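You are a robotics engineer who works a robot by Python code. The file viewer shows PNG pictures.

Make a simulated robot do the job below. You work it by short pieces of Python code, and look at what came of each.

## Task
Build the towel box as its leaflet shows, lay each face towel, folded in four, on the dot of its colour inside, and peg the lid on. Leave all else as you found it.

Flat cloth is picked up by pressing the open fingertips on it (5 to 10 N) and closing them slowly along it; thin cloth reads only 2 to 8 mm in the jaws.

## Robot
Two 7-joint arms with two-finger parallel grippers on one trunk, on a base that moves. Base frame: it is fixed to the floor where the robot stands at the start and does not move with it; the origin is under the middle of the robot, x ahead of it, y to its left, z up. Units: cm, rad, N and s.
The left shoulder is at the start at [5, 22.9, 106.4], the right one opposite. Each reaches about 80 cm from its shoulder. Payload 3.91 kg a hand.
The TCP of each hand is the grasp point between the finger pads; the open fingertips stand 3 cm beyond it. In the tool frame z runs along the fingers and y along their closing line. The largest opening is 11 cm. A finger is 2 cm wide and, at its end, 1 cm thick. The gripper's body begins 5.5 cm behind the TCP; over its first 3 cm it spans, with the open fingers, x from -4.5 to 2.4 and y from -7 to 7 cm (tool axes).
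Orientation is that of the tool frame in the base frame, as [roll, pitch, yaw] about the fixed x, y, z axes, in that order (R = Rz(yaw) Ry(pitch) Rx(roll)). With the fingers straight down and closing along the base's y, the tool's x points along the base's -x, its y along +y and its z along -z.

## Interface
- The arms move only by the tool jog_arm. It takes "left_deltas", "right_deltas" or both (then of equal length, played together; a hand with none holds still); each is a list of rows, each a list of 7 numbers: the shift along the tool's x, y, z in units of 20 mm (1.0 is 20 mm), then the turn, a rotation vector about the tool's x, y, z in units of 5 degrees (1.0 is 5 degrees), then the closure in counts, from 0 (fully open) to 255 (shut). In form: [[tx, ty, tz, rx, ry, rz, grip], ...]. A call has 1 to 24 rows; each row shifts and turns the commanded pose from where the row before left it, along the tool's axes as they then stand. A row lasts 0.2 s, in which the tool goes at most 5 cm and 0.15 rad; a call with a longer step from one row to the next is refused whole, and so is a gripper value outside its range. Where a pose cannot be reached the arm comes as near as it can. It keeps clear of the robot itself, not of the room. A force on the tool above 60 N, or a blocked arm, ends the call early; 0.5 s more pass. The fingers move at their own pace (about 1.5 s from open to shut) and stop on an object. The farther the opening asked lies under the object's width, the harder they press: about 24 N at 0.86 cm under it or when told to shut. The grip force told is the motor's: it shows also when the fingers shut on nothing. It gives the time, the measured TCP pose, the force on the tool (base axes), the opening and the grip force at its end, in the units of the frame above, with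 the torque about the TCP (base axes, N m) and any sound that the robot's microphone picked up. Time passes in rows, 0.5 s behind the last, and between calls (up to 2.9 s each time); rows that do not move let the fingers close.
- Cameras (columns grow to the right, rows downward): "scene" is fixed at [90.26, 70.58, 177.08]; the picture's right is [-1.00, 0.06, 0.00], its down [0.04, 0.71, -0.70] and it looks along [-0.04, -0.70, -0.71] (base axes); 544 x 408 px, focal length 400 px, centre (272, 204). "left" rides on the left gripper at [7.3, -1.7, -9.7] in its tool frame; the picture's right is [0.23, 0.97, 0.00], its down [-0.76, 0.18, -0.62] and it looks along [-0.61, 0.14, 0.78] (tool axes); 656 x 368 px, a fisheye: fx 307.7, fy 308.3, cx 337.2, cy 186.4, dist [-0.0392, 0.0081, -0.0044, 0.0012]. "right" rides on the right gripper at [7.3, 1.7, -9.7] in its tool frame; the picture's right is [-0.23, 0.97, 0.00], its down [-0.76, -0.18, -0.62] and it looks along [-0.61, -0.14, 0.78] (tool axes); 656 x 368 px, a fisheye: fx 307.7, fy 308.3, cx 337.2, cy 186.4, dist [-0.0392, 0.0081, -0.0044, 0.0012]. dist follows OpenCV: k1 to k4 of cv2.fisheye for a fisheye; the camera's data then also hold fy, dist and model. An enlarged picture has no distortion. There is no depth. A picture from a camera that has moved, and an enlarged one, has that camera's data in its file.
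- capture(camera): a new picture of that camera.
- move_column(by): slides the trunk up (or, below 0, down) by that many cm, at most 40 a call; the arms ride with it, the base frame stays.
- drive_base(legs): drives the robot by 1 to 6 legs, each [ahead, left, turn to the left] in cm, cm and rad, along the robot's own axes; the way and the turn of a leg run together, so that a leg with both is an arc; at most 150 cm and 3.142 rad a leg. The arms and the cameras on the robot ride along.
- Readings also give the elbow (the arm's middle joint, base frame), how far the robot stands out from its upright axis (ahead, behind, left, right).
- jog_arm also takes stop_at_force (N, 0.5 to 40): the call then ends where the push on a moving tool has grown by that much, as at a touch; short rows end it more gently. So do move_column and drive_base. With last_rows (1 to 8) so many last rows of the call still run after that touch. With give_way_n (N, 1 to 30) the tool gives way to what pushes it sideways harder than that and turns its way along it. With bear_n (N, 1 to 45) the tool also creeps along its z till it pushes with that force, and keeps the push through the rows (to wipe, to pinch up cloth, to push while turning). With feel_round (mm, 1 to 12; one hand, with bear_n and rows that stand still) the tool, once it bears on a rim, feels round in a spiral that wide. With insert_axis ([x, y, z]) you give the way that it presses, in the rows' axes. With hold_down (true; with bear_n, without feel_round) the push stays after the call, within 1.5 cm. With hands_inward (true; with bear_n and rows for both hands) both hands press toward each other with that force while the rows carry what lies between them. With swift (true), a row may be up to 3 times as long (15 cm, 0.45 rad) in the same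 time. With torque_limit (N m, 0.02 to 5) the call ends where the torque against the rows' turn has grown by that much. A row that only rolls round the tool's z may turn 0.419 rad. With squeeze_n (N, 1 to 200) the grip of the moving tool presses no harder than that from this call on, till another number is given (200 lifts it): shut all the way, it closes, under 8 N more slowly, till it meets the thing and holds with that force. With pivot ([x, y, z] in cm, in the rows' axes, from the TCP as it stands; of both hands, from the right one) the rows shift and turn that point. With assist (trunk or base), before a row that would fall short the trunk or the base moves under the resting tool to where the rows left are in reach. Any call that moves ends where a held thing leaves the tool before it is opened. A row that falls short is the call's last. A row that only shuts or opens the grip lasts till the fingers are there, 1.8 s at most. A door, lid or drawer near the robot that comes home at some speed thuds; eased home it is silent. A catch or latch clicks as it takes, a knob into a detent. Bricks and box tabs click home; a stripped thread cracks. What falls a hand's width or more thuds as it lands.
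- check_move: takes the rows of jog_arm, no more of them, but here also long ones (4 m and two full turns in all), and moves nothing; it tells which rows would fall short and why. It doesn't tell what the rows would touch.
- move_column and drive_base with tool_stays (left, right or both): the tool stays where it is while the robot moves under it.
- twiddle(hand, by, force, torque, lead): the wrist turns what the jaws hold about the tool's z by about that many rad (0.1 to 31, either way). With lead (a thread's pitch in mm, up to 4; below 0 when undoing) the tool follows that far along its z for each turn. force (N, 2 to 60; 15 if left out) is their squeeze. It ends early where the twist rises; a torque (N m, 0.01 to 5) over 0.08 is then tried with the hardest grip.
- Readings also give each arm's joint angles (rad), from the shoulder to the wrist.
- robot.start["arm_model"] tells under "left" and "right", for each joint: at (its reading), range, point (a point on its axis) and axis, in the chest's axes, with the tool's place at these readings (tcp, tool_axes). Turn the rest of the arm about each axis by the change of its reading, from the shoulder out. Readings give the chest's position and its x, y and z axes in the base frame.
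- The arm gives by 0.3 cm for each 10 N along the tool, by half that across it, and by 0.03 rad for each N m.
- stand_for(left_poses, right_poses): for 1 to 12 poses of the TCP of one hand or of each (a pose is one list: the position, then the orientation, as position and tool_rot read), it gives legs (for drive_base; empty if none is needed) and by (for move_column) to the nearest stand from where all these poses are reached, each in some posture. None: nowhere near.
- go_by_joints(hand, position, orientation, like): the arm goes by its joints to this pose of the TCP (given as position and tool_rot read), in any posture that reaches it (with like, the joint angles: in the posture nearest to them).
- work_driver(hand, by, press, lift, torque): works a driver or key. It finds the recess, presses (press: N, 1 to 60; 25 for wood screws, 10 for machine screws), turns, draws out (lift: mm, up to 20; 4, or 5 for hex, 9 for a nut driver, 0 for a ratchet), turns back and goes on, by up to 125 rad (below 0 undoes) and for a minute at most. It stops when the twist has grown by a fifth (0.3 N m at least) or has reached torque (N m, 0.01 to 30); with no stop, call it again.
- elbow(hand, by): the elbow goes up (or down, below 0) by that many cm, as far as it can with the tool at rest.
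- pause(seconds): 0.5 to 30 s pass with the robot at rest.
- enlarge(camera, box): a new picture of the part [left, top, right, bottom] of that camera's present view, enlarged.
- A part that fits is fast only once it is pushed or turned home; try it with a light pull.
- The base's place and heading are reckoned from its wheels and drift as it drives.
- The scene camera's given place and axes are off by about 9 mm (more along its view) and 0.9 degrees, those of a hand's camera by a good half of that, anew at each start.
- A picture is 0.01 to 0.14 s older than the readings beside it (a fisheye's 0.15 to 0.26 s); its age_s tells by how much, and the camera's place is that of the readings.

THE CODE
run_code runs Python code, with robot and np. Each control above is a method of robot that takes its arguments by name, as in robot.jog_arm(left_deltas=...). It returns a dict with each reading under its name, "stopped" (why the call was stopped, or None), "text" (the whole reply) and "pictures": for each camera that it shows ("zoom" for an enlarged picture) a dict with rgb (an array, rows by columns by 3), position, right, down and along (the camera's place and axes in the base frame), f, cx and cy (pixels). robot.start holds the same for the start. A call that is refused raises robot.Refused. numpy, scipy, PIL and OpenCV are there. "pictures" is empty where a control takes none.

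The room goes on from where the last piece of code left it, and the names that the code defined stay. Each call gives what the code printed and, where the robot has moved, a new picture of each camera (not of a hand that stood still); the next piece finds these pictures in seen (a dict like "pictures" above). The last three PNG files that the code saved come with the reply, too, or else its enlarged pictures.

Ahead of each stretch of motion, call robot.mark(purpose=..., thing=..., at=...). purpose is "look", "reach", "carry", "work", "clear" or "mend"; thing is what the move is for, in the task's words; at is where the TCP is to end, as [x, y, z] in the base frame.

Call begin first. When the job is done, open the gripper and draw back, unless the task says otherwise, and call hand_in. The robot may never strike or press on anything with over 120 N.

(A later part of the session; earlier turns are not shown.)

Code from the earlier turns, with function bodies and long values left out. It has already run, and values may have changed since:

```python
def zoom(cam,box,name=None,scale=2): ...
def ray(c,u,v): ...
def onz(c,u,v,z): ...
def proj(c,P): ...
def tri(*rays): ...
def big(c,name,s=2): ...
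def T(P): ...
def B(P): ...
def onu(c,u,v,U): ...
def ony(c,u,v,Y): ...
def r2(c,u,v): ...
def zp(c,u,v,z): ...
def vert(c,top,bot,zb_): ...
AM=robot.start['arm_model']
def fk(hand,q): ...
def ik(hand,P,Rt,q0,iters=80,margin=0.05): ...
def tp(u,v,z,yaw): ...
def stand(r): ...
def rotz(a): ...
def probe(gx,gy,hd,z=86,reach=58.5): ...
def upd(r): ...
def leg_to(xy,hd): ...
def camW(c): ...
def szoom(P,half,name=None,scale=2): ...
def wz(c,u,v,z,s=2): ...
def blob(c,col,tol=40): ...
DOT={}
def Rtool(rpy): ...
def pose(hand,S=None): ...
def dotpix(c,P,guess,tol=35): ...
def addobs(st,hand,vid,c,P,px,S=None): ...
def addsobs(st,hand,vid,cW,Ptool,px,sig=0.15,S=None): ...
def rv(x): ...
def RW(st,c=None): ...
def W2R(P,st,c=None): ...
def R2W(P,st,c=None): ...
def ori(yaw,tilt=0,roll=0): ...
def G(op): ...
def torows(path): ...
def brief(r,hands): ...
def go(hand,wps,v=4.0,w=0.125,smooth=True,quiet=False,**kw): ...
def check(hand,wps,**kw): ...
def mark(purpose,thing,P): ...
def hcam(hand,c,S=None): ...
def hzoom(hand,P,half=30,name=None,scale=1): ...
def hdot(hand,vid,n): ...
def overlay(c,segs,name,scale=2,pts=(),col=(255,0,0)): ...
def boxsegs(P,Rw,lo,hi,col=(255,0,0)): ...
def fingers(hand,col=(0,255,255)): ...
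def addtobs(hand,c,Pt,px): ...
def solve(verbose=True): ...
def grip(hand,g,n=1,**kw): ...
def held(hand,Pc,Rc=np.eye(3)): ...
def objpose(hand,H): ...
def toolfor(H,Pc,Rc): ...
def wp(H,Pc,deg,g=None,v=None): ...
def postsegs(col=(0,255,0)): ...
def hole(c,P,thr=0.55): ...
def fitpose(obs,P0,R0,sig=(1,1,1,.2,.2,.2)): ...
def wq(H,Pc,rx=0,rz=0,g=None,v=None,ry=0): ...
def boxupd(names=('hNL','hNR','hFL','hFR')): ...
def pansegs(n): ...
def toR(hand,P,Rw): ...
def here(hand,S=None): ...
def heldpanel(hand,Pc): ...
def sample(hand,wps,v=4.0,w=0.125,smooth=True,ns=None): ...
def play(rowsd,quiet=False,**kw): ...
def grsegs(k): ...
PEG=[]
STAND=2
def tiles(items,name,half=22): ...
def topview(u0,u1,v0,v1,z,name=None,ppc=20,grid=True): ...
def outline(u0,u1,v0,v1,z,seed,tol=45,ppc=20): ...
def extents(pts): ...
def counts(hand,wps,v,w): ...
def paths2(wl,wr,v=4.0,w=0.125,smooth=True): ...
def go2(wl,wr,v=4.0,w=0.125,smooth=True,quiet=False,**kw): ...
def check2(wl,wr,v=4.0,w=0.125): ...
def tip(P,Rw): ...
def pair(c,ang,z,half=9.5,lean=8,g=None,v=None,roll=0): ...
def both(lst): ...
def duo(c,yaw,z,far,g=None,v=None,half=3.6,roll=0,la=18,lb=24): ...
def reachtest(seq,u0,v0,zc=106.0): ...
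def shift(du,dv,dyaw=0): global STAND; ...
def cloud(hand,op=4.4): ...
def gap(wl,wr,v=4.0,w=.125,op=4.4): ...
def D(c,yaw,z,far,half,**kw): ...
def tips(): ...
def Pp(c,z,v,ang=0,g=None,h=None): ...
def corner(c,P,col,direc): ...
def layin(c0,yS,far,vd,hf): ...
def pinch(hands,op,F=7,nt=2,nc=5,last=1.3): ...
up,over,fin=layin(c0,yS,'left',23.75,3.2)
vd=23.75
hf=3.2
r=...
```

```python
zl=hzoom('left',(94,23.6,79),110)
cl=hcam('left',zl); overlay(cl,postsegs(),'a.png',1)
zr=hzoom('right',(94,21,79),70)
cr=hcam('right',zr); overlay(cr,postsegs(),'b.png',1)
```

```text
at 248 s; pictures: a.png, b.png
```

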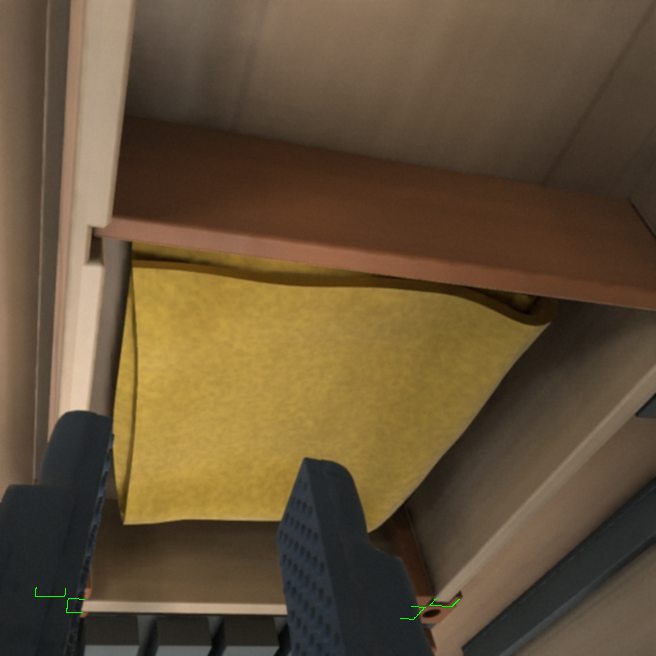

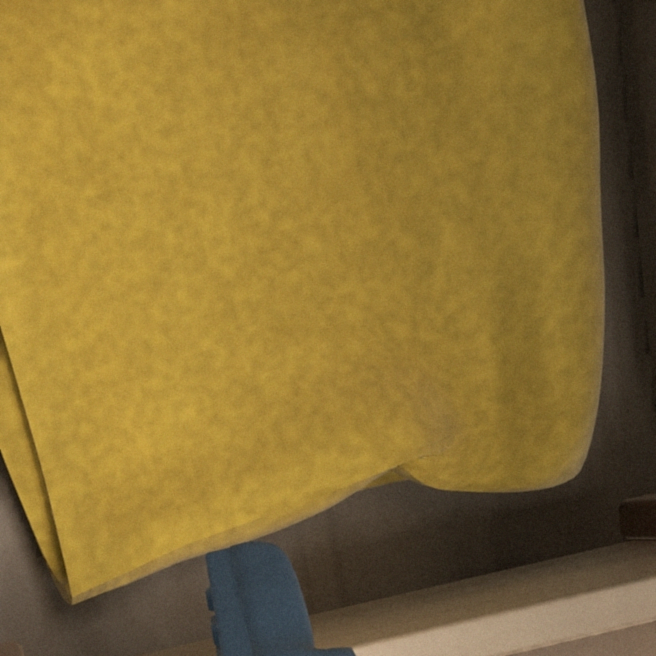

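```python
im=topview(53,85,-17,16,77.9,'t.png',20)
hf=9.35
cT=(69.05,-0.4)
seq=[pair((78,12),0,88,half=9.35,lean=10,g=G(3.6),v=3.5),Pp(cT,82,3.5,g=G(3.6)),Pp(cT,79.6,1.5)]
check2(*both(seq))
print(gap(*both(seq),op=3.6))
reachtest(seq+[Pp(cT,78.0,1),Pp((80,12),92,2),Pp((67,12),78.8,2)],38.6,23.5,106.9)
print(AM['left']['range'])
```

```text
34 rows; every row is in reach
[8.4 8.4 8.4 8.4 8.4 8.6 8.5 8.1 7.7 7.5 7.4 7.5 7.7 7.8 7.8 7.5 7.3 7.2 7.4 7.7 8.1 7.1 5.7 4.6 3.7 3.  2.6 2.5 2.5 2.5 2.5 2.5 2.5 2.5 2.5]
left wrist [ 78.    25.17 109.67] d 40.5 q [ 1.57  0.34 -1.49  1.82 -1.53  1.48 -0.08] err 0.00 0.000
left wrist [ 69.05  12.77 103.67] d 42.3 q [ 1.5  -0.07 -1.62  1.75 -1.69  1.37  0.25] err 0.00 0.000
left wrist [ 69.05  12.77 101.27] d 42.5 q [ 1.46 -0.07 -1.66  1.73 -1.73  1.34  0.25] err 0.00 0.000
left wrist [69.05 12.77 99.67] d 42.8 q [ 1.44 -0.07 -1.69  1.72 -1.76  1.31  0.24] err 0.00 0.000
left wrist [ 80.    25.17 113.67] d 42.7 q [ 1.66  0.32 -1.47  1.73 -1.44  1.52 -0.15] err 0.01 0.000
left wrist [ 67.    25.17 100.47] d 32.2 q [ 1.47  0.32 -1.71  2.16 -1.8   1.31  0.29] err 0.01 0.000
right wrist [ 78.    -1.17 109.67] d 34.6 q [ 1.72  1.06 -1.65  2.07 -1.39  1.43 -0.57] err 0.00 0.000
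right wrist [ 69.05 -13.57 103.67] d 29.3 q [ 1.62  1.61 -1.74  2.27 -1.51  1.37 -0.92] err 0.01 0.000
right wrist [ 69.05 -13.57 101.27] d 29.7 q [ 1.58  1.6  -1.79  2.26 -1.57  1.3  -0.93] err 0.00 0.000
right wrist [ 69.05 -13.57  99.67] d 30.0 q [ 1.55  1.59 -1.82  2.25 -1.6   1.25 -0.93] err 0.00 0.000
right wrist [ 80.    -1.17 113.67] d 37.1 q [ 1.76  1.01 -1.58  1.97 -1.32  1.53 -0.6 ] err 0.00 0.000
right wrist [ 67.    -1.17 100.47] d 24.3 q [ 1.5   1.25 -1.79  2.45 -1.74  1.25 -0.37] err 0.00 0.000
[[-1.15192, 2.96706], [-0.40143, 2.56563], [-2.56563, 2.56563], [0.03491, 2.51327], [-2.86234, 2.86234], [-2.00713, 2.00713], [-3.00197, 3.00197]]
at 248 s; pictures: scene, t.png
```

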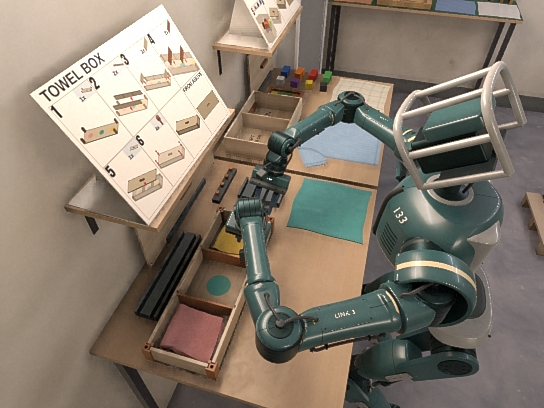

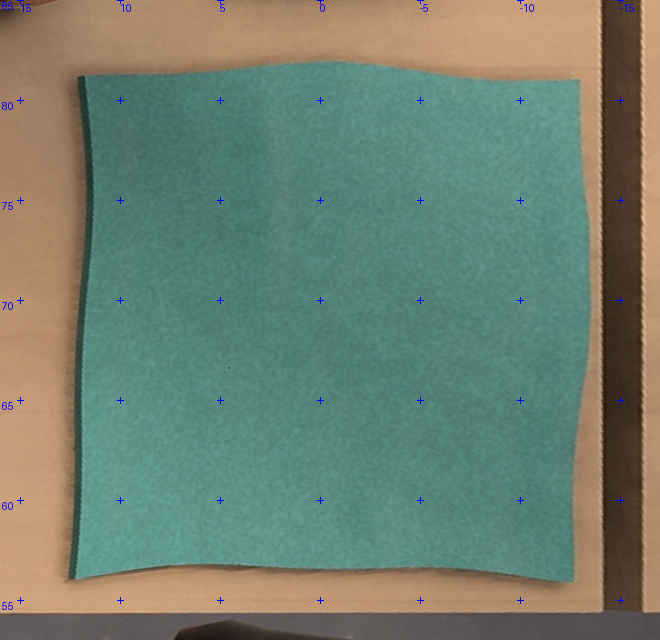

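```python
ps=paths2(*both(seq))
for h in('left','right'):
    print(h,[ (R2W(p+3*Rt[:,2],STAND).round(0).tolist()) for p,Rt,g in ps[h][::4]])
    print([round(float(np.degrees(np.arccos(-Rt[2,2])))) for p,Rt,g in ps[h][::2]])
```

```text
left [[88.0, 30.0, 89.0], [87.0, 29.0, 89.0], [85.0, 27.0, 89.0], [83.0, 26.0, 89.0], [82.0, 24.0, 88.0], [80.0, 23.0, 88.0], [79.0, 22.0, 88.0], [74.0, 16.0, 86.0], [69.0, 9.0, 81.0]]
[20, 21, 21, 21, 21, 20, 19, 18, 17, 16, 14, 13, 11, 10, 10, 10, 10, 10]
right [[88.0, 18.0, 89.0], [87.0, 16.0, 89.0], [85.0, 14.0, 89.0], [84.0, 11.0, 88.0], [82.0, 9.0, 88.0], [80.0, 6.0, 88.0], [79.0, 4.0, 88.0], [75.0, -2.0, 86.0], [69.0, -10.0, 81.0]]
[26, 25, 24, 23, 21, 20, 19, 17, 16, 15, 14, 13, 11, 10, 10, 10, 10, 10]
at 248 s; pictures: none, as the robot has not moved
```

```python
seq=[Pp(cT,83,3.5,g=G(3.6)),Pp(cT,79.6,1.5)]
check2(*both(seq),w=.14); print(gap(*both(seq),w=.14,op=3.6))
mark('reach','teal towel',(69.05,-0.4,81))
r=go2(*both(seq),w=.14)
print(tips())
c=szoom((69,0,79),16)
overlay(c,fingers('left')+fingers('right'),'s1.png')
```

```text
28 rows; every row is in reach
[8.4 8.4 8.4 8.4 8.5 8.7 8.3 7.9 7.6 7.4 7.4 7.6 7.8 7.8 7.5 7.2 7.2 7.5 7.9 7.7 6.2 4.9 3.9 3.1 2.6 2.5 2.5 2.5 2.5]
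left W [69.07  9.6  82.4 ] x [-0.   -0.98  0.17] z [-0.   -0.17 -0.98] F [-0.36  0.4   0.6 ] M [-0.04 -0.06  0.02] open 3.65 gf 0.1 
   q [ 1.51 -0.09 -1.69  1.72 -1.68  1.3   0.24] elbow [ 74.03  42.22 104.29] chest z 106.93
right W [ 69.15 -10.34  82.3 ] x [-0.    0.98  0.18] z [-0.    0.18 -0.98] F [-0.06 -0.13  0.2 ] M [ 0.03 -0.02 -0.01] open 3.57 gf 0.0 
   q [ 1.48  1.63 -1.7   2.27 -1.55  1.29 -0.95] elbow [ 44.73 -30.27 106.23] chest z 106.93
t 254.6 stopped: None ["left joints allow a turn about the tool's z of: [3.142, -2.793]", "right joints allow a turn about the tool's z of: [3.84, -1.92]"]
[array([69.06,  9.08, 79.44]), array([69.14, -9.81, 79.35])]
at 255 s; pictures: scene, right, left, s1.png
```

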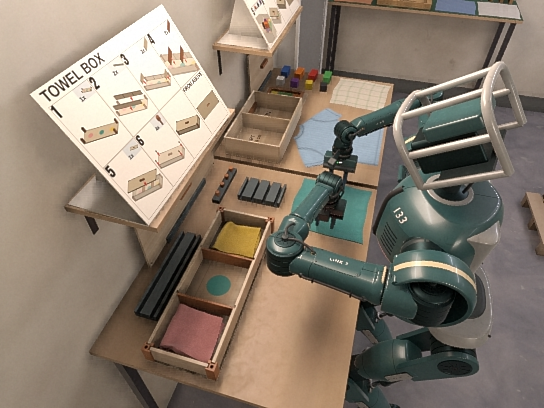

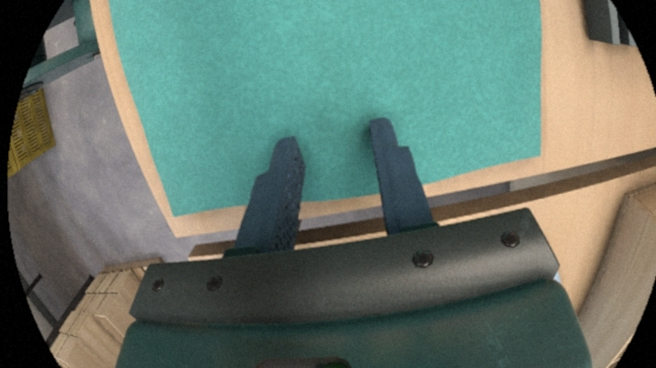

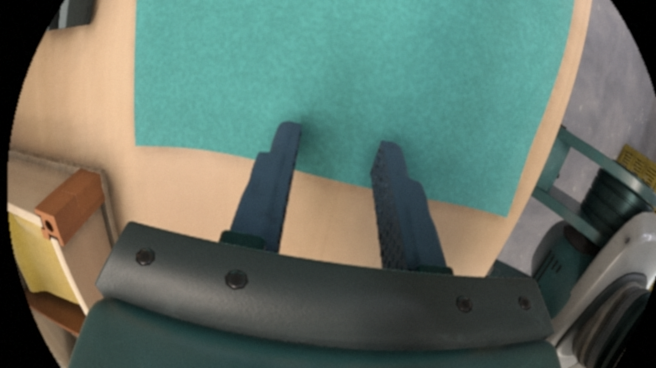

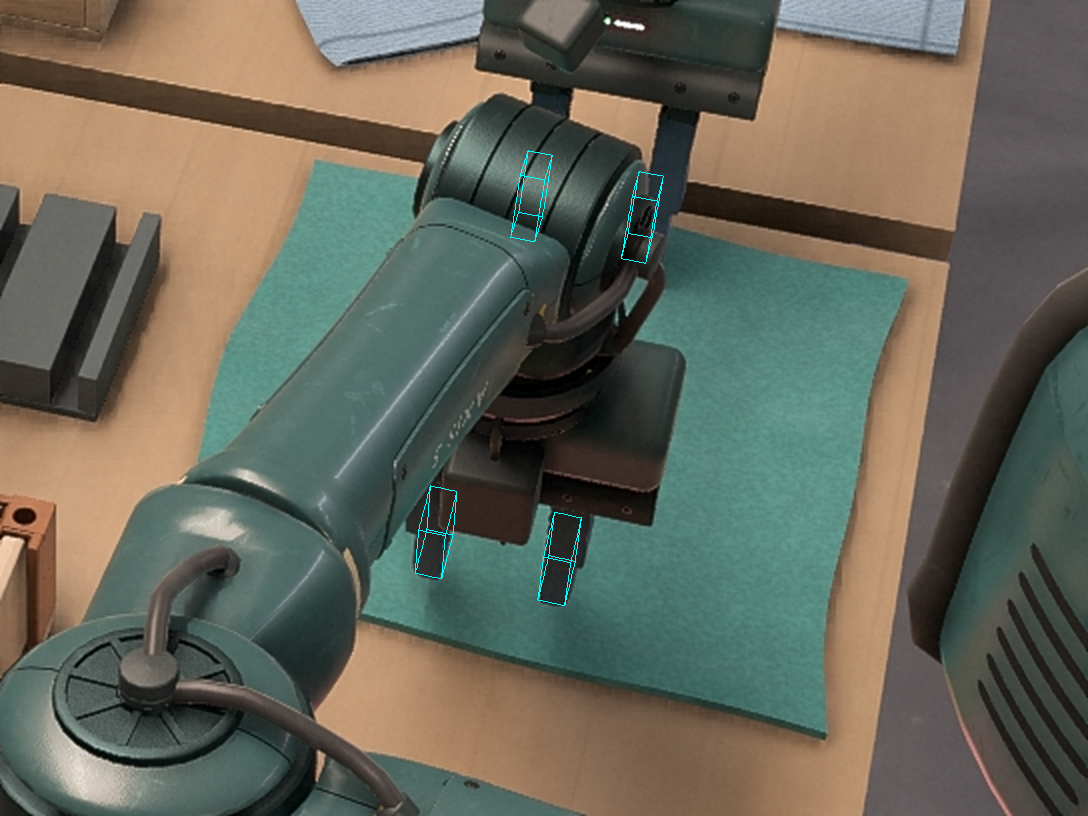

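```python
cL=hcam('left',seen['left']); cR=hcam('right',seen['right'])
for nm,c,pp in(('L',cL,[(136,145),(506,216),(136,10),(572,10),(330,178)]),('R',cR,[(174,216),(540,156),(112,20),(541,20),(350,195)])):
    print(nm,[onz(c,u,v,77.95).round(2).tolist() for u,v in pp])
```

```text
L [[81.21, 11.56, 77.95], [56.38, 11.82, 77.95], [81.68, 3.38, 77.95], [56.95, -3.14, 77.95], [68.98, 11.46, 77.95]]
R [[56.42, -12.76, 77.95], [81.41, -13.13, 77.95], [57.12, 1.59, 77.95], [81.86, -4.68, 77.95], [68.97, -13.43, 77.95]]
at 255 s; pictures: none, as the robot has not moved
```

```python
cT=(69.15,-0.55)
mark('work','teal towel',(69.15,-0.55,81))
r=go2(*both([Pp(cT,78.1,.8)]),stop_at_force=5,smooth=False)
print(tips())
r=pinch(('left','right'),3.6)
print(tips())
```

```text
left W [69.14  9.38 81.07] x [-0.   -0.98  0.17] z [-0.   -0.17 -0.98] F [-0.36  0.4   0.5 ] M [-0.03 -0.05  0.02] open 3.25 gf 0.6 
   q [ 1.49 -0.1  -1.71  1.7  -1.71  1.28  0.24] elbow [ 73.94  41.95 103.59] chest z 106.92
right W [ 69.19 -10.4   81.18] x [0.   0.98 0.18] z [ 0.    0.18 -0.98] F [-0.36 -0.77  1.9 ] M [ 0.06 -0.02  0.  ] open 3.57 gf 0.1 
   q [ 1.46  1.62 -1.71  2.25 -1.58  1.26 -0.94] elbow [ 44.94 -30.3  106.14] chest z 106.92
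t 256.1 stopped: stopped in row 2 (right hand): the force on the tool changed by as much as was asked; the commanded pose now lies on the row's line, as far along as the tool got ["left joints allow a turn about the tool's z of: [3.142, -2.793]", "right joints allow a turn about the tool's z of: [3.84, -1.92]", "stopped in row 2 (right hand): the force on the tool changed by as much as was asked; the commanded pose now lies on the row's line, as far along as the tool got"]
[array([69.14,  8.86, 78.11]), array([69.19, -9.87, 78.23])]
left W [69.1   9.27 80.85] x [-0.   -0.98  0.17] z [-0.   -0.17 -0.98] F [-0.71  0.5   6.6 ] M [-0.02 -0.06  0.02] open 0.41 gf 23.7 
   q [ 1.48 -0.1  -1.72  1.69 -1.71  1.28  0.23] elbow [ 73.86  41.82 103.36] chest z 106.95
right W [ 69.19 -10.3   81.08] x [0.   0.99 0.17] z [ 0.01  0.17 -0.99] F [-1.13 -0.72  7.6 ] M [-0.    0.01 -0.  ] open 0.43 gf 24.6 
   q [ 1.45  1.61 -1.71  2.26 -1.59  1.26 -0.93] elbow [ 45.16 -30.33 106.14] chest z 106.95
t 260.1 stopped: None ["left joints allow a turn about the tool's z of: [3.142, -2.793]", "right joints allow a turn about the tool's z of: [3.84, -1.92]"]
[array([69.1 ,  8.75, 77.89]), array([69.21, -9.79, 78.12])]
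at 260 s; pictures: scene, right, left
```

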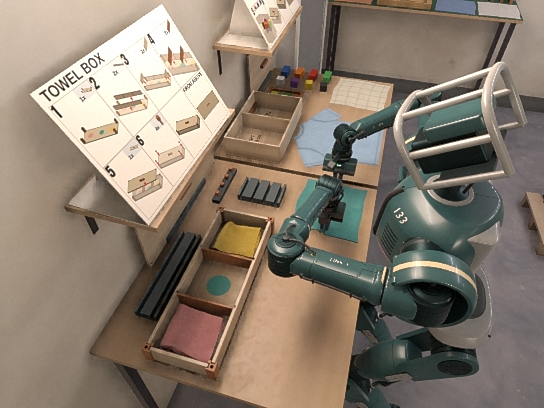

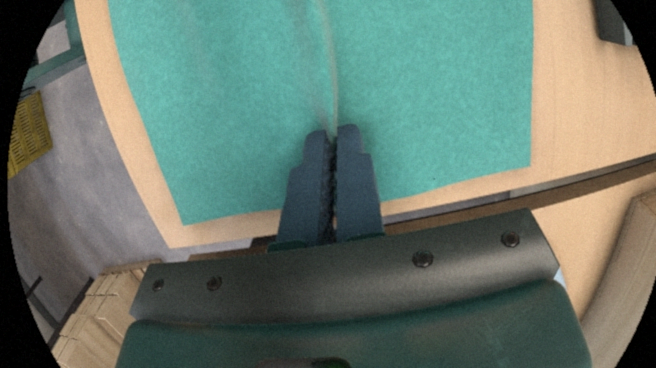

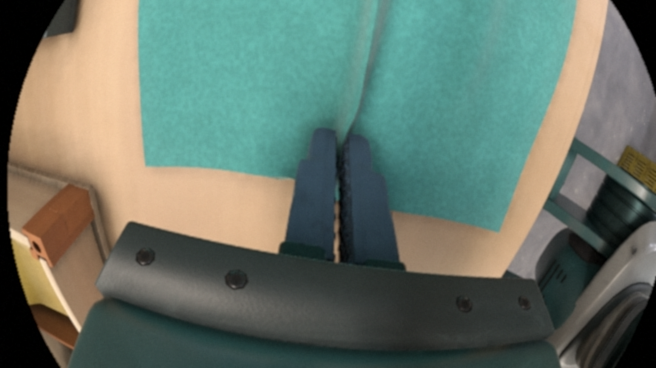

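```python
vS=10.5
upT=[Pp(cT,81,1.2,g=255),Pp((69.8,-0.2),89,2.5),Pp((73,3),92,3),Pp((80,vS),92,3)]
layT=[Pp((78.5,vS),89.7,2),Pp((69.2,vS),80.6,2.2),Pp((67,vS),78.8,1.2)]
check2(*both(upT+layT))
mark('work','teal towel',(80,vS,95))
r=go2(*both(upT))
c=szoom((78,8,84),18,'s1.png')
```

```text
26 rows; every row is in reach
left W [79.98 20.45 94.61] x [ 0.   -0.98  0.18] z [ 0.01 -0.18 -0.98] F [-0.48 -2.51  0.1 ] M [-0.11 -0.07 -0.  ] open 0.41 gf 24.4 
   q [ 1.66  0.25 -1.45  1.68 -1.45  1.52 -0.14] elbow [ 73.62  52.8  109.28] chest z 106.98
right W [80.01  0.63 94.8 ] x [0.   0.98 0.18] z [-0.    0.18 -0.98] F [-0.35  2.43  0.1 ] M [ 0.13 -0.1  -0.01] open 0.41 gf 24.7 
   q [ 1.68  1.07 -1.47  1.98 -1.33  1.58 -0.63] elbow [ 60.91 -25.28 108.54] chest z 106.98
t 267.8 stopped: None ["left joints allow a turn about the tool's z of: [2.793, -3.142]", "right joints allow a turn about the tool's z of: [3.665, -2.269]"]
at 269 s; pictures: scene, right, left, s1.png
```

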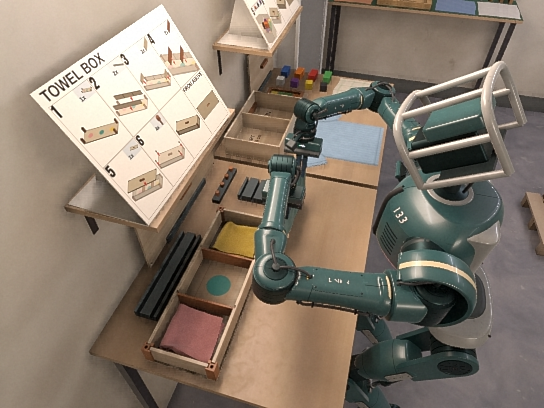

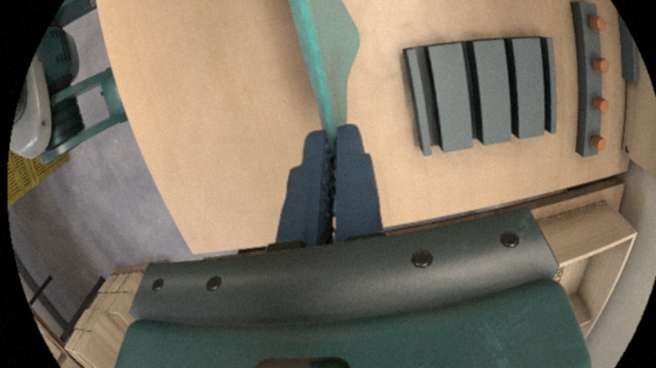

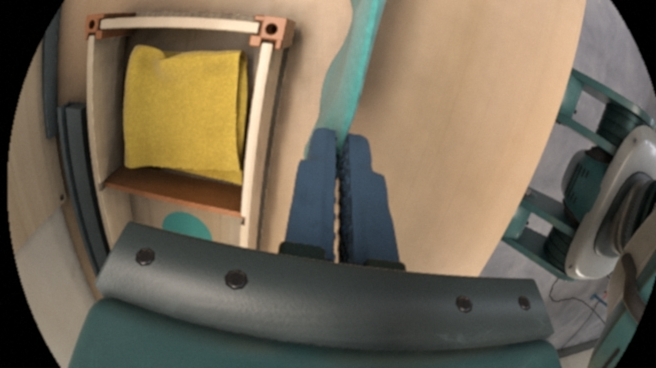

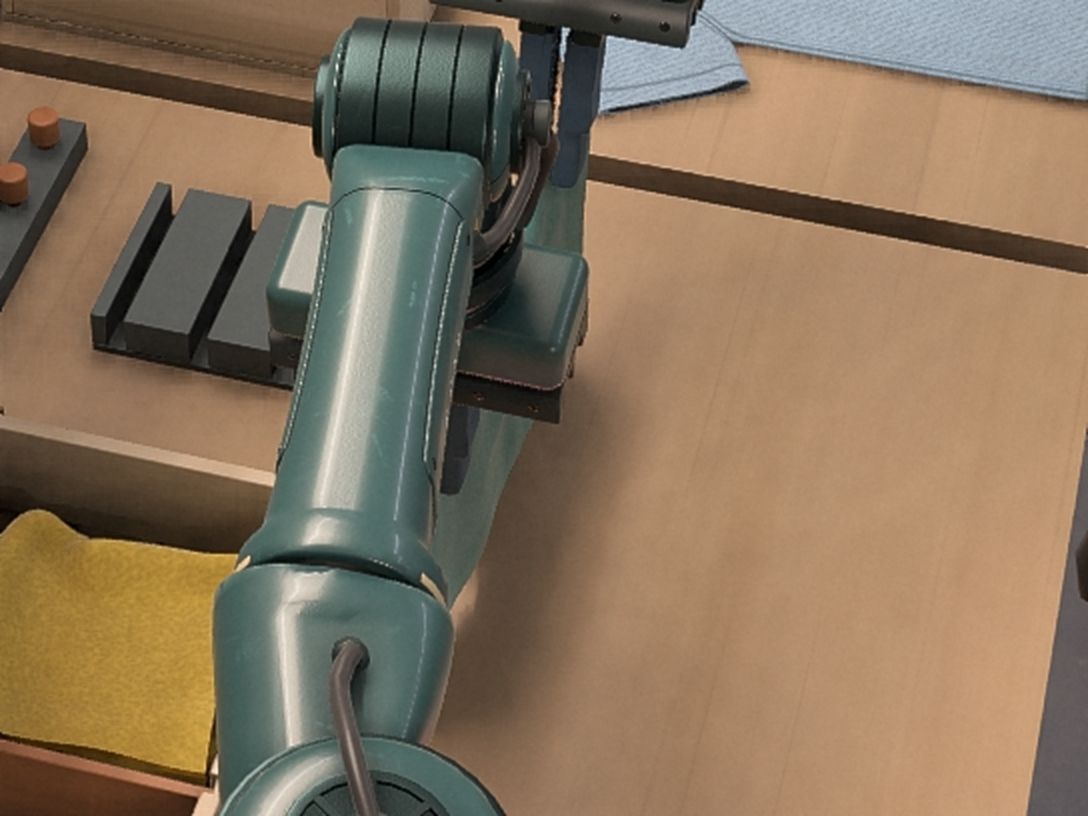

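```python
pegR1=hcam('right',hzoom('right',(107.8,-1,80.5),85)); overlay(pegR1,[],'p1.png',1,pts=PEG if not isinstance(PEG,dict) else list(PEG.values()))
boxL1=hcam('left',hzoom('left',(94,17,83),120)); overlay(boxL1,postsegs(),'p2.png',1)
print(PEG)
mark('work','teal towel',(67,vS,81.8))
r=go2(*both(layT),stop_at_force=8)
print(tips())
```

```text
[array([107.91,  -7.71,  80.82]), array([107.85,  -3.12,  80.97]), array([107.83,   1.39,  81.  ]), array([107.78,   5.92,  81.02])]
left W [66.99 20.37 81.44] x [ 0.   -0.98  0.17] z [ 0.01 -0.17 -0.98] F [ 0.26 -0.43  2.6 ] M [-0.09 -0.08  0.  ] open 0.41 gf 23.8 
   q [ 1.44  0.25 -1.68  2.11 -1.81  1.35  0.3 ] elbow [ 73.45  52.74 102.28] chest z 106.99
right W [67.06  0.55 81.7 ] x [0.   0.98 0.18] z [ 0.    0.18 -0.98] F [0.49 0.71 3.5 ] M [ 0.13 -0.08  0.  ] open 0.43 gf 24.1 
   q [ 1.36  1.35 -1.63  2.46 -1.72  1.28 -0.45] elbow [ 52.93 -28.92 104.66] chest z 106.99
t 277.1 stopped: None ["left joints allow a turn about the tool's z of: [3.316, -2.793]", "right joints allow a turn about the tool's z of: [3.316, -2.443]"]
[array([67.01, 19.86, 78.49]), array([67.06,  1.09, 78.75])]
at 277 s; pictures: scene, right, left, p1.png, p2.png
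```

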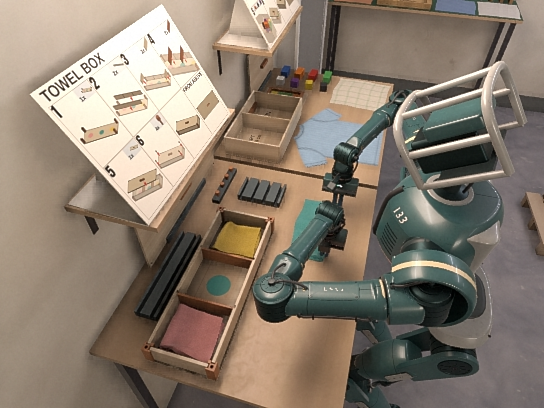

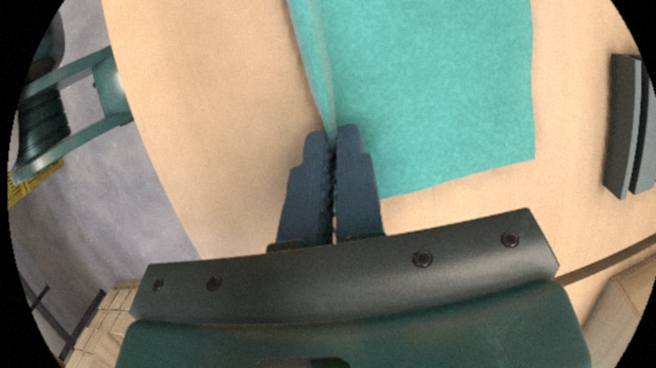

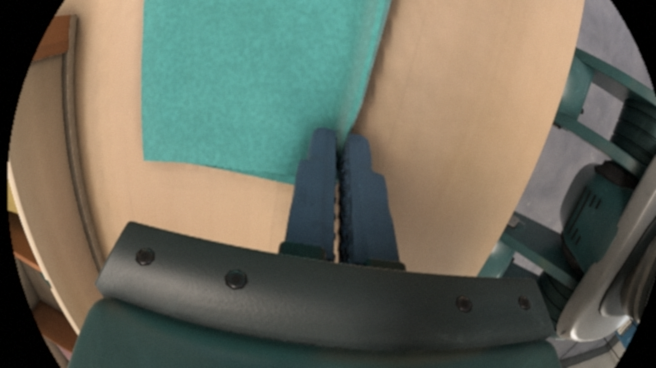

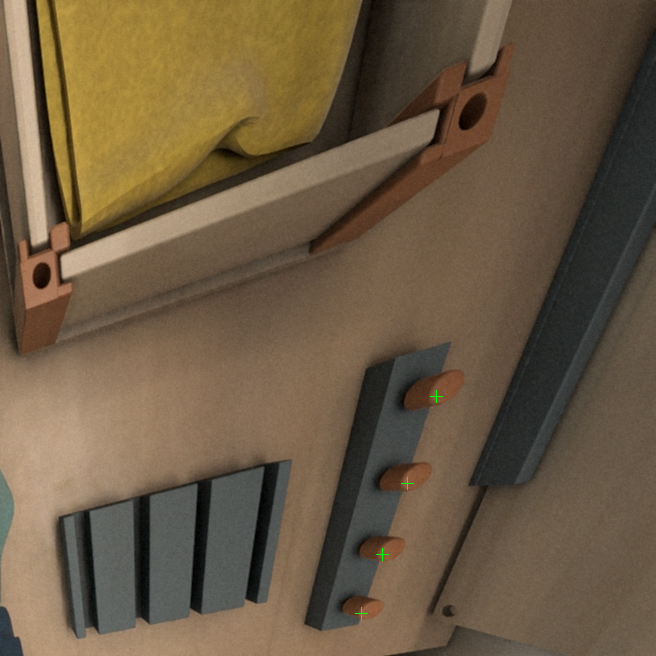

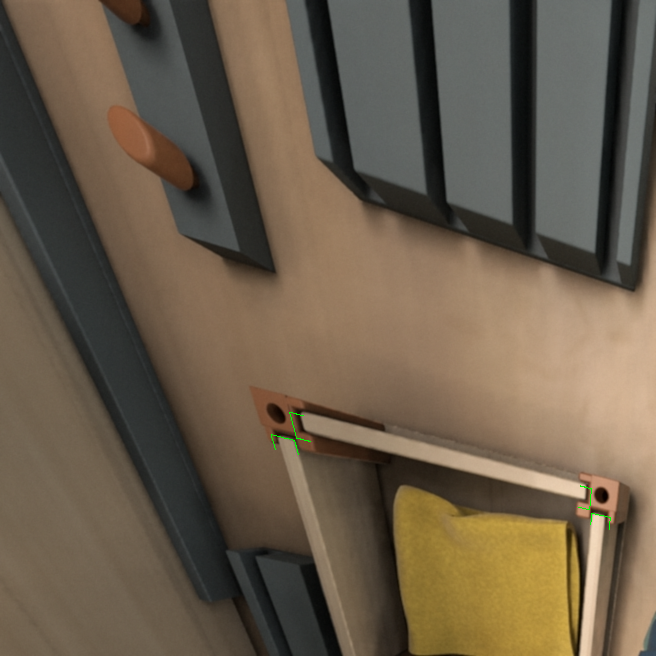

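```python
cL=hcam('left',seen['left']); cR=hcam('right',seen['right'])
print([onz(cL,u,v,78.2).round(2).tolist() for u,v in[(144,160),(145,10),(290,181)]],[onz(cR,u,v,78.2).round(2).tolist() for u,v in[(535,158),(530,10),(385,196)]])
c0=(72.1,10.4)
rel=[Pp((66.2,vS),80.3,.8),Pp((71,vS),87,2.5,g=G(4.4))]
def W1(P,Rw,g=None,v=3): return (tip(P,Rw),Rw,g,v)
for dv in (7,8,9):
    mid=(W1((66,vS+dv,89),ori(-45,-18)),W1((78.5,vS-dv,89),ori(45,8)))
    seq=rel+[mid,D(c0,0,85,'right',3.6,v=3),D(c0,0,80.3,'right',3.6,v=1.5)]
    print(dv,gap(*both(seq),w=.14)); check2(*both(seq),w=.14)
```

```text
[[77.87, 22.7, 78.2], [78.27, 14.26, 78.2], [69.07, 22.24, 78.2]] [[78.37, -1.89, 78.2], [78.56, 6.7, 78.2], [68.88, -2.5, 78.2]]
7 [2.5 2.5 2.5 2.5 2.5 2.5 2.5 2.5 2.4 2.5 3.4 5.4 5.9 5.5 6.4 6.9 5.9 4.6 4.2 4.5 3.7 3.8 3.8 3.8 3.8 3.8 3.8]
26 rows; every row is in reach
8 [2.5 2.5 2.5 2.5 2.5 2.5 2.5 2.5 2.4 2.8 3.8 5.9 7.  6.8 7.5 8.2 7.2 5.3 4.4 4.6 3.8 3.8 3.8 3.8 3.8 3.8 3.8]
26 rows; every row is in reach
9 [2.5 2.5 2.5 2.5 2.5 2.5 2.5 2.5 2.5 3.  4.3 6.5 8.1 8.1 8.8 9.5 8.5 6.2 4.7 4.7 3.9 3.8 3.8 3.8 3.8 3.8 3.8]
26 rows; every row is in reach
at 277 s; pictures: scene
```

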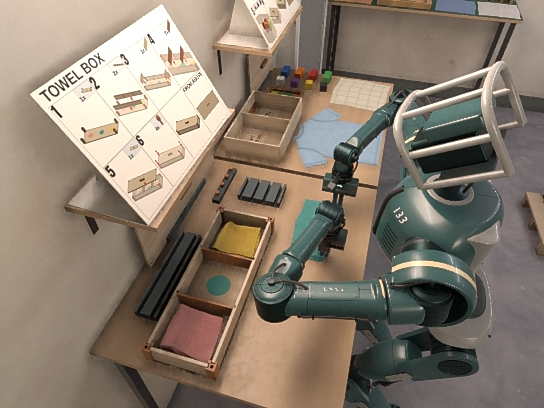

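```python
c0=(72.1,10.0); dv=8
mark('clear','teal towel',(71,vS,90))
r=play({h:[[0,0,0,0,0,0,round(G(2.0))]] for h in('left','right')},quiet=True)
mid=(W1((66,vS+dv,89),ori(-45,-18)),W1((78.5,vS-dv,89),ori(45,8)))
seq=rel+[mid,D(c0,0,85,'right',3.6,v=3),D(c0,0,80.3,'right',3.6,v=1.5)]
mark('reach','teal towel',(72.1,10,83))
r=go2(*both(seq),w=.14)
print(tips())
c=szoom((72,10,79),16)
overlay(c,fingers('left')+fingers('right'),'s1.png')
```

```text
left W [67.4  10.04 82.78] x [0.91 0.   0.41] z [ 0.41  0.   -0.91] F [ 0.36  0.77 -0.1 ] M [-0.09  0.04 -0.04] open 4.41 gf 0.0 
   q [ 1.55 -0.29 -1.76  1.82 -2.    1.62  2.12] elbow [ 72.65  36.37 105.38] chest z 107.01
right W [76.62  9.97 83.04] x [ 0.95  0.   -0.31] z [-0.31  0.   -0.95] F [ 0.16 -0.15  0.9 ] M [ 0.05 -0.03 -0.02] open 4.35 gf 0.0 
   q [ 1.53  0.68 -1.7   1.85 -1.35  1.55  1.16] elbow [ 69.64 -16.82 105.25] chest z 107.01
t 283.7 stopped: None ["left joints allow a turn about the tool's z of: [5.236, -1.047]", "right joints allow a turn about the tool's z of: [1.92, -4.189]"]
[array([68.64, 10.04, 80.05]), array([75.69,  9.97, 80.18])]
at 284 s; pictures: scene, right, left, s1.png
```

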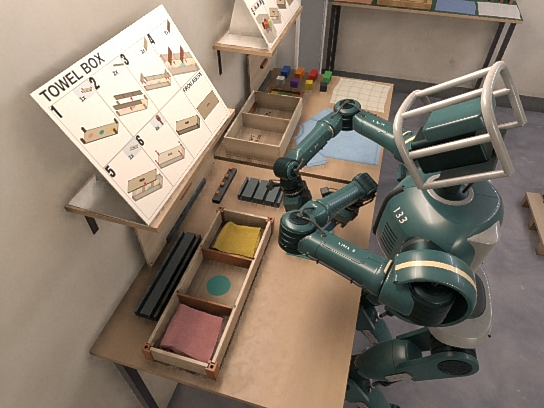

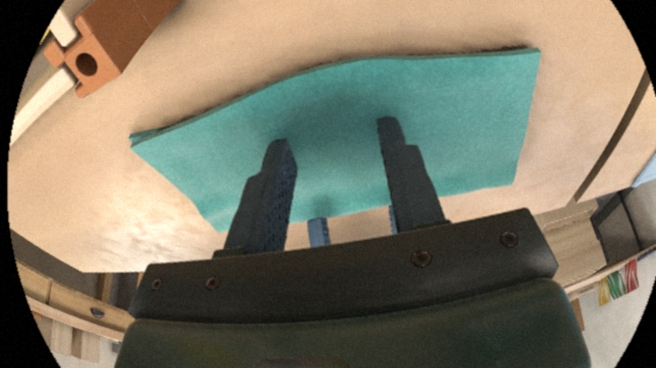

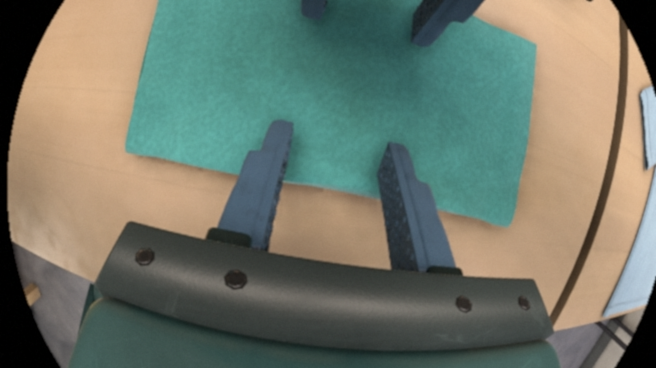

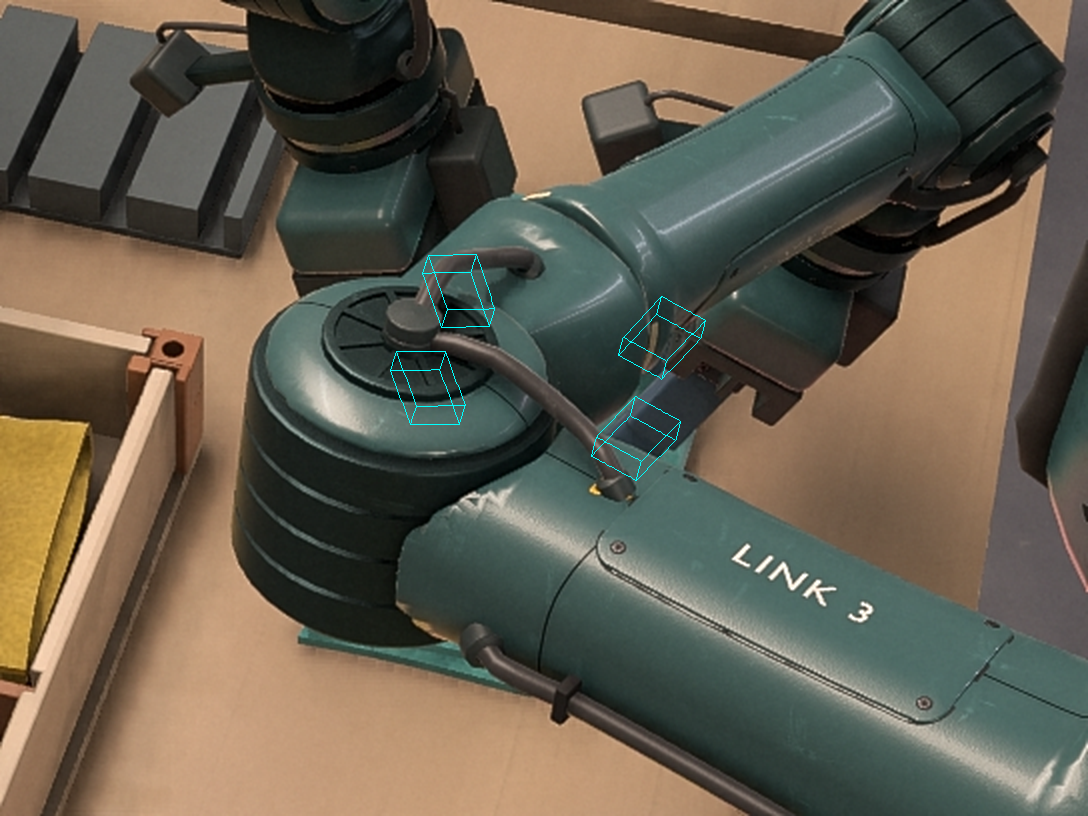

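```python
cL=hcam('left',seen['left']); cR=hcam('right',seen['right'])
print('L',[onz(cL,u,v,78.3).round(2).tolist() for u,v in[(126,151),(510,224),(536,44),(158,5),(142,75),(528,130),(330,188)]])
print('R',[onz(cR,u,v,78.3).round(2).tolist() for u,v in[(131,146),(541,50),(514,183),(217,229),(360,62),(175,187),(525,130)]])
print(DOT)
up,over,fin=layin(c0,0,'right',39.65,3.25)
check2(*both([D(c0,0,78.7,'right',3.6,v=1)]+up+over+fin),w=.11)
print(gap(*both(up+over+fin),w=.11,op=1))
```

```text
L [[66.2, 22.68, 78.3], [66.08, -3.04, 78.3], [78.74, -1.84, 78.3], [75.34, 22.24, 78.3], [70.91, 22.15, 78.3], [72.62, -2.3, 78.3], [66.29, 9.76, 78.3]]
R [[77.88, 22.97, 78.3], [78.42, -1.67, 78.3], [65.05, -3.15, 78.3], [65.93, 23.21, 78.3], [78.86, 8.15, 78.3], [72.89, 22.76, 78.3], [71.91, -2.15, 78.3]]
{'yel': array([94.08, 23.49, 78.2 ]), 'teal': array([94.1 , 39.62, 78.2 ]), 'pink': array([94.1 , 55.79, 78.2 ])}
45 rows; every row is in reach
[3.8 3.7 3.4 3.2 3.1 3.1 3.1 3.1 2.9 2.7 2.7 2.7 2.8 2.9 2.7 2.4 2.1 2.  2.  2.1 2.2 2.5 2.7 2.8 2.8 2.8 2.8 2.8 2.8 2.8 2.8 2.8 2.8 2.8 2.8 2.8 2.8
 2.8 2.8 2.8 2.8 2.8 2.8]
at 284 s; pictures: scene
```

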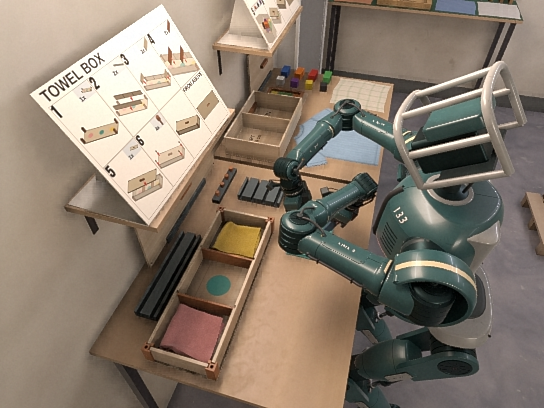

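```python
c0=(72.3,10.1); yS=2
mark('work','teal towel',(72.3,10.1,81.6))
r=go2(*both([D(c0,yS,78.7,'right',3.6,v=.8)]),stop_at_force=5,smooth=False)
print(tips())
r=pinch(('left','right'),4.4,F=8,last=1.6)
print(tips())
```

```text
left W [67.5   9.93 81.37] x [0.91 0.03 0.41] z [ 0.41  0.01 -0.91] F [0.67 1.09 0.7 ] M [-0.07  0.05 -0.02] open 4.41 gf 0.0 
   q [ 1.52 -0.3  -1.79  1.79 -2.01  1.61  2.15] elbow [ 72.52  36.14 104.58] chest z 107.02
right W [76.8  10.22 81.58] x [ 0.95  0.03 -0.31] z [-0.31 -0.01 -0.95] F [-0.05 -0.44  3.  ] M [ 0.01 -0.03  0.  ] open 4.35 gf 0.0 
   q [ 1.5   0.66 -1.71  1.82 -1.38  1.54  1.13] elbow [ 69.99 -16.27 104.55] chest z 107.02
t 284.8 stopped: None ["left joints allow a turn about the tool's z of: [5.236, -1.047]", "right joints allow a turn about the tool's z of: [1.92, -4.014]"]
[array([68.72,  9.98, 78.63]), array([75.87, 10.19, 78.73])]
left W [67.74  9.92 81.09] x [0.91 0.04 0.41] z [ 0.41  0.01 -0.91] F [1.48 1.19 9.1 ] M [-0.06 -0.03 -0.06] open 0.78 gf 18.9 
   q [ 1.51 -0.29 -1.8   1.78 -2.02  1.6   2.15] elbow [ 72.51  36.12 104.39] chest z 107.01
right W [76.71 10.31 81.52] x [ 0.95  0.03 -0.31] z [-0.31 -0.01 -0.95] F [-1.08  0.05 10.1 ] M [ 0.08  0.05 -0.01] open 0.9 gf 23.7 
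   q [ 1.5   0.66 -1.71  1.82 -1.38  1.54  1.13] elbow [ 69.92 -16.16 104.45] chest z 107.01
t 287.2 stopped: None ["left joints allow a turn about the tool's z of: [5.236, -1.222]", "right joints allow a turn about the tool's z of: [1.92, -4.014]"]
[array([68.98,  9.96, 78.36]), array([75.77, 10.28, 78.68])]
at 287 s; pictures: scene, right, left
```

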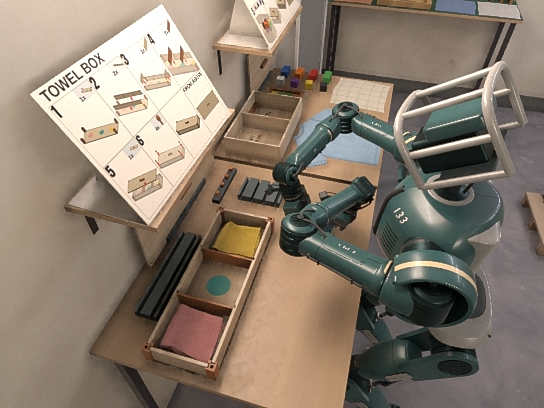

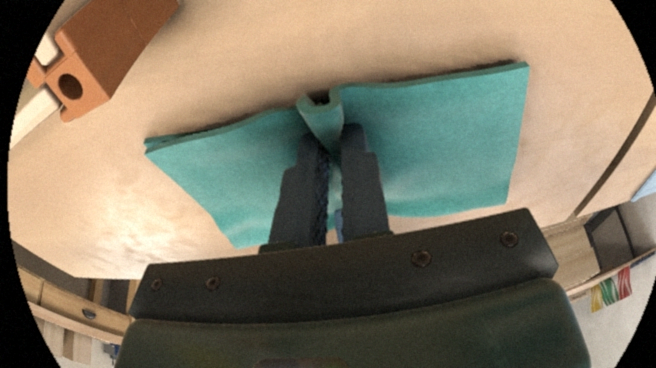

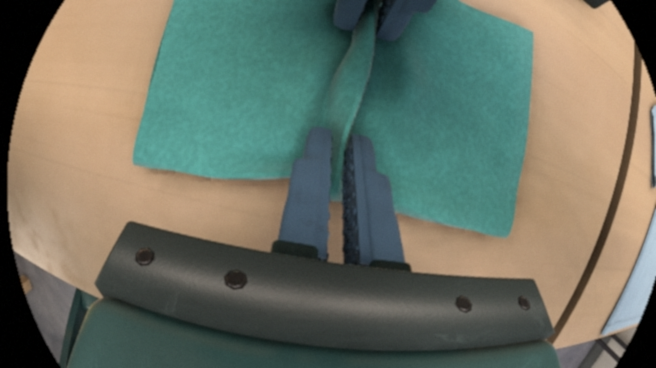

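```python
z=zoom('right',[260,60,400,170],'a.png',1); z=zoom('left',[280,100,420,230],'b.png',1)
```

```text
at 287 s; pictures: a.png, b.png
```

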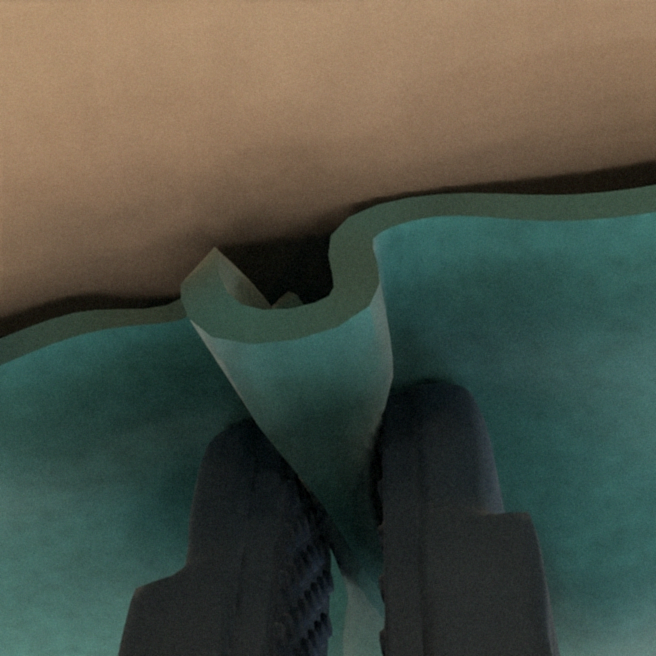

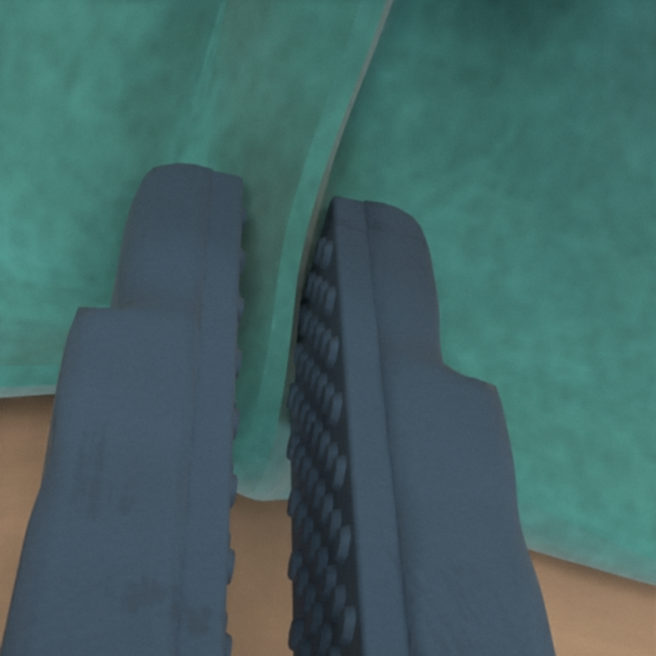

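```python
vd=39.65
up,_,_=layin(c0,yS,'right',vd,3.25)
mark('carry','teal towel',(79.5,vd,93))
r=go2(*both(up),w=.11)
print(tips())
c=szoom((86,38,83),17,'s1.png')
```

```text
left W [79.4  44.02 92.68] x [-0.06 -0.91  0.4 ] z [ 0.12 -0.41 -0.91] F [-0.61 -0.96  1.1 ] M [-0.19 -0.    0.05] open 0.7 gf 16.0 
   q [ 1.52  1.14 -1.37  2.08 -1.36  1.31 -0.68] elbow [ 57.77  74.09 105.44] chest z 106.37
right W [78.96 35.49 92.76] x [ 0.05 -0.95 -0.31] z [ 0.13  0.31 -0.94] F [ 0.26  2.22 -0.2 ] M [ 0.04 -0.02  0.12] open 0.81 gf 22.7 
   q [ 2.17  0.   -2.04  1.68 -1.07  0.79  3.01] elbow [ 70.16   2.87 122.54] chest z 106.37
t 293.5 stopped: None ["left joints allow a turn about the tool's z of: [2.269, -3.665]", "right joints allow a turn about the tool's z of: [0.873, -6.109]"]
[array([79.76, 42.8 , 89.97]), array([79.36, 36.41, 89.94])]
at 294 s; pictures: scene, right, left, s1.png
```

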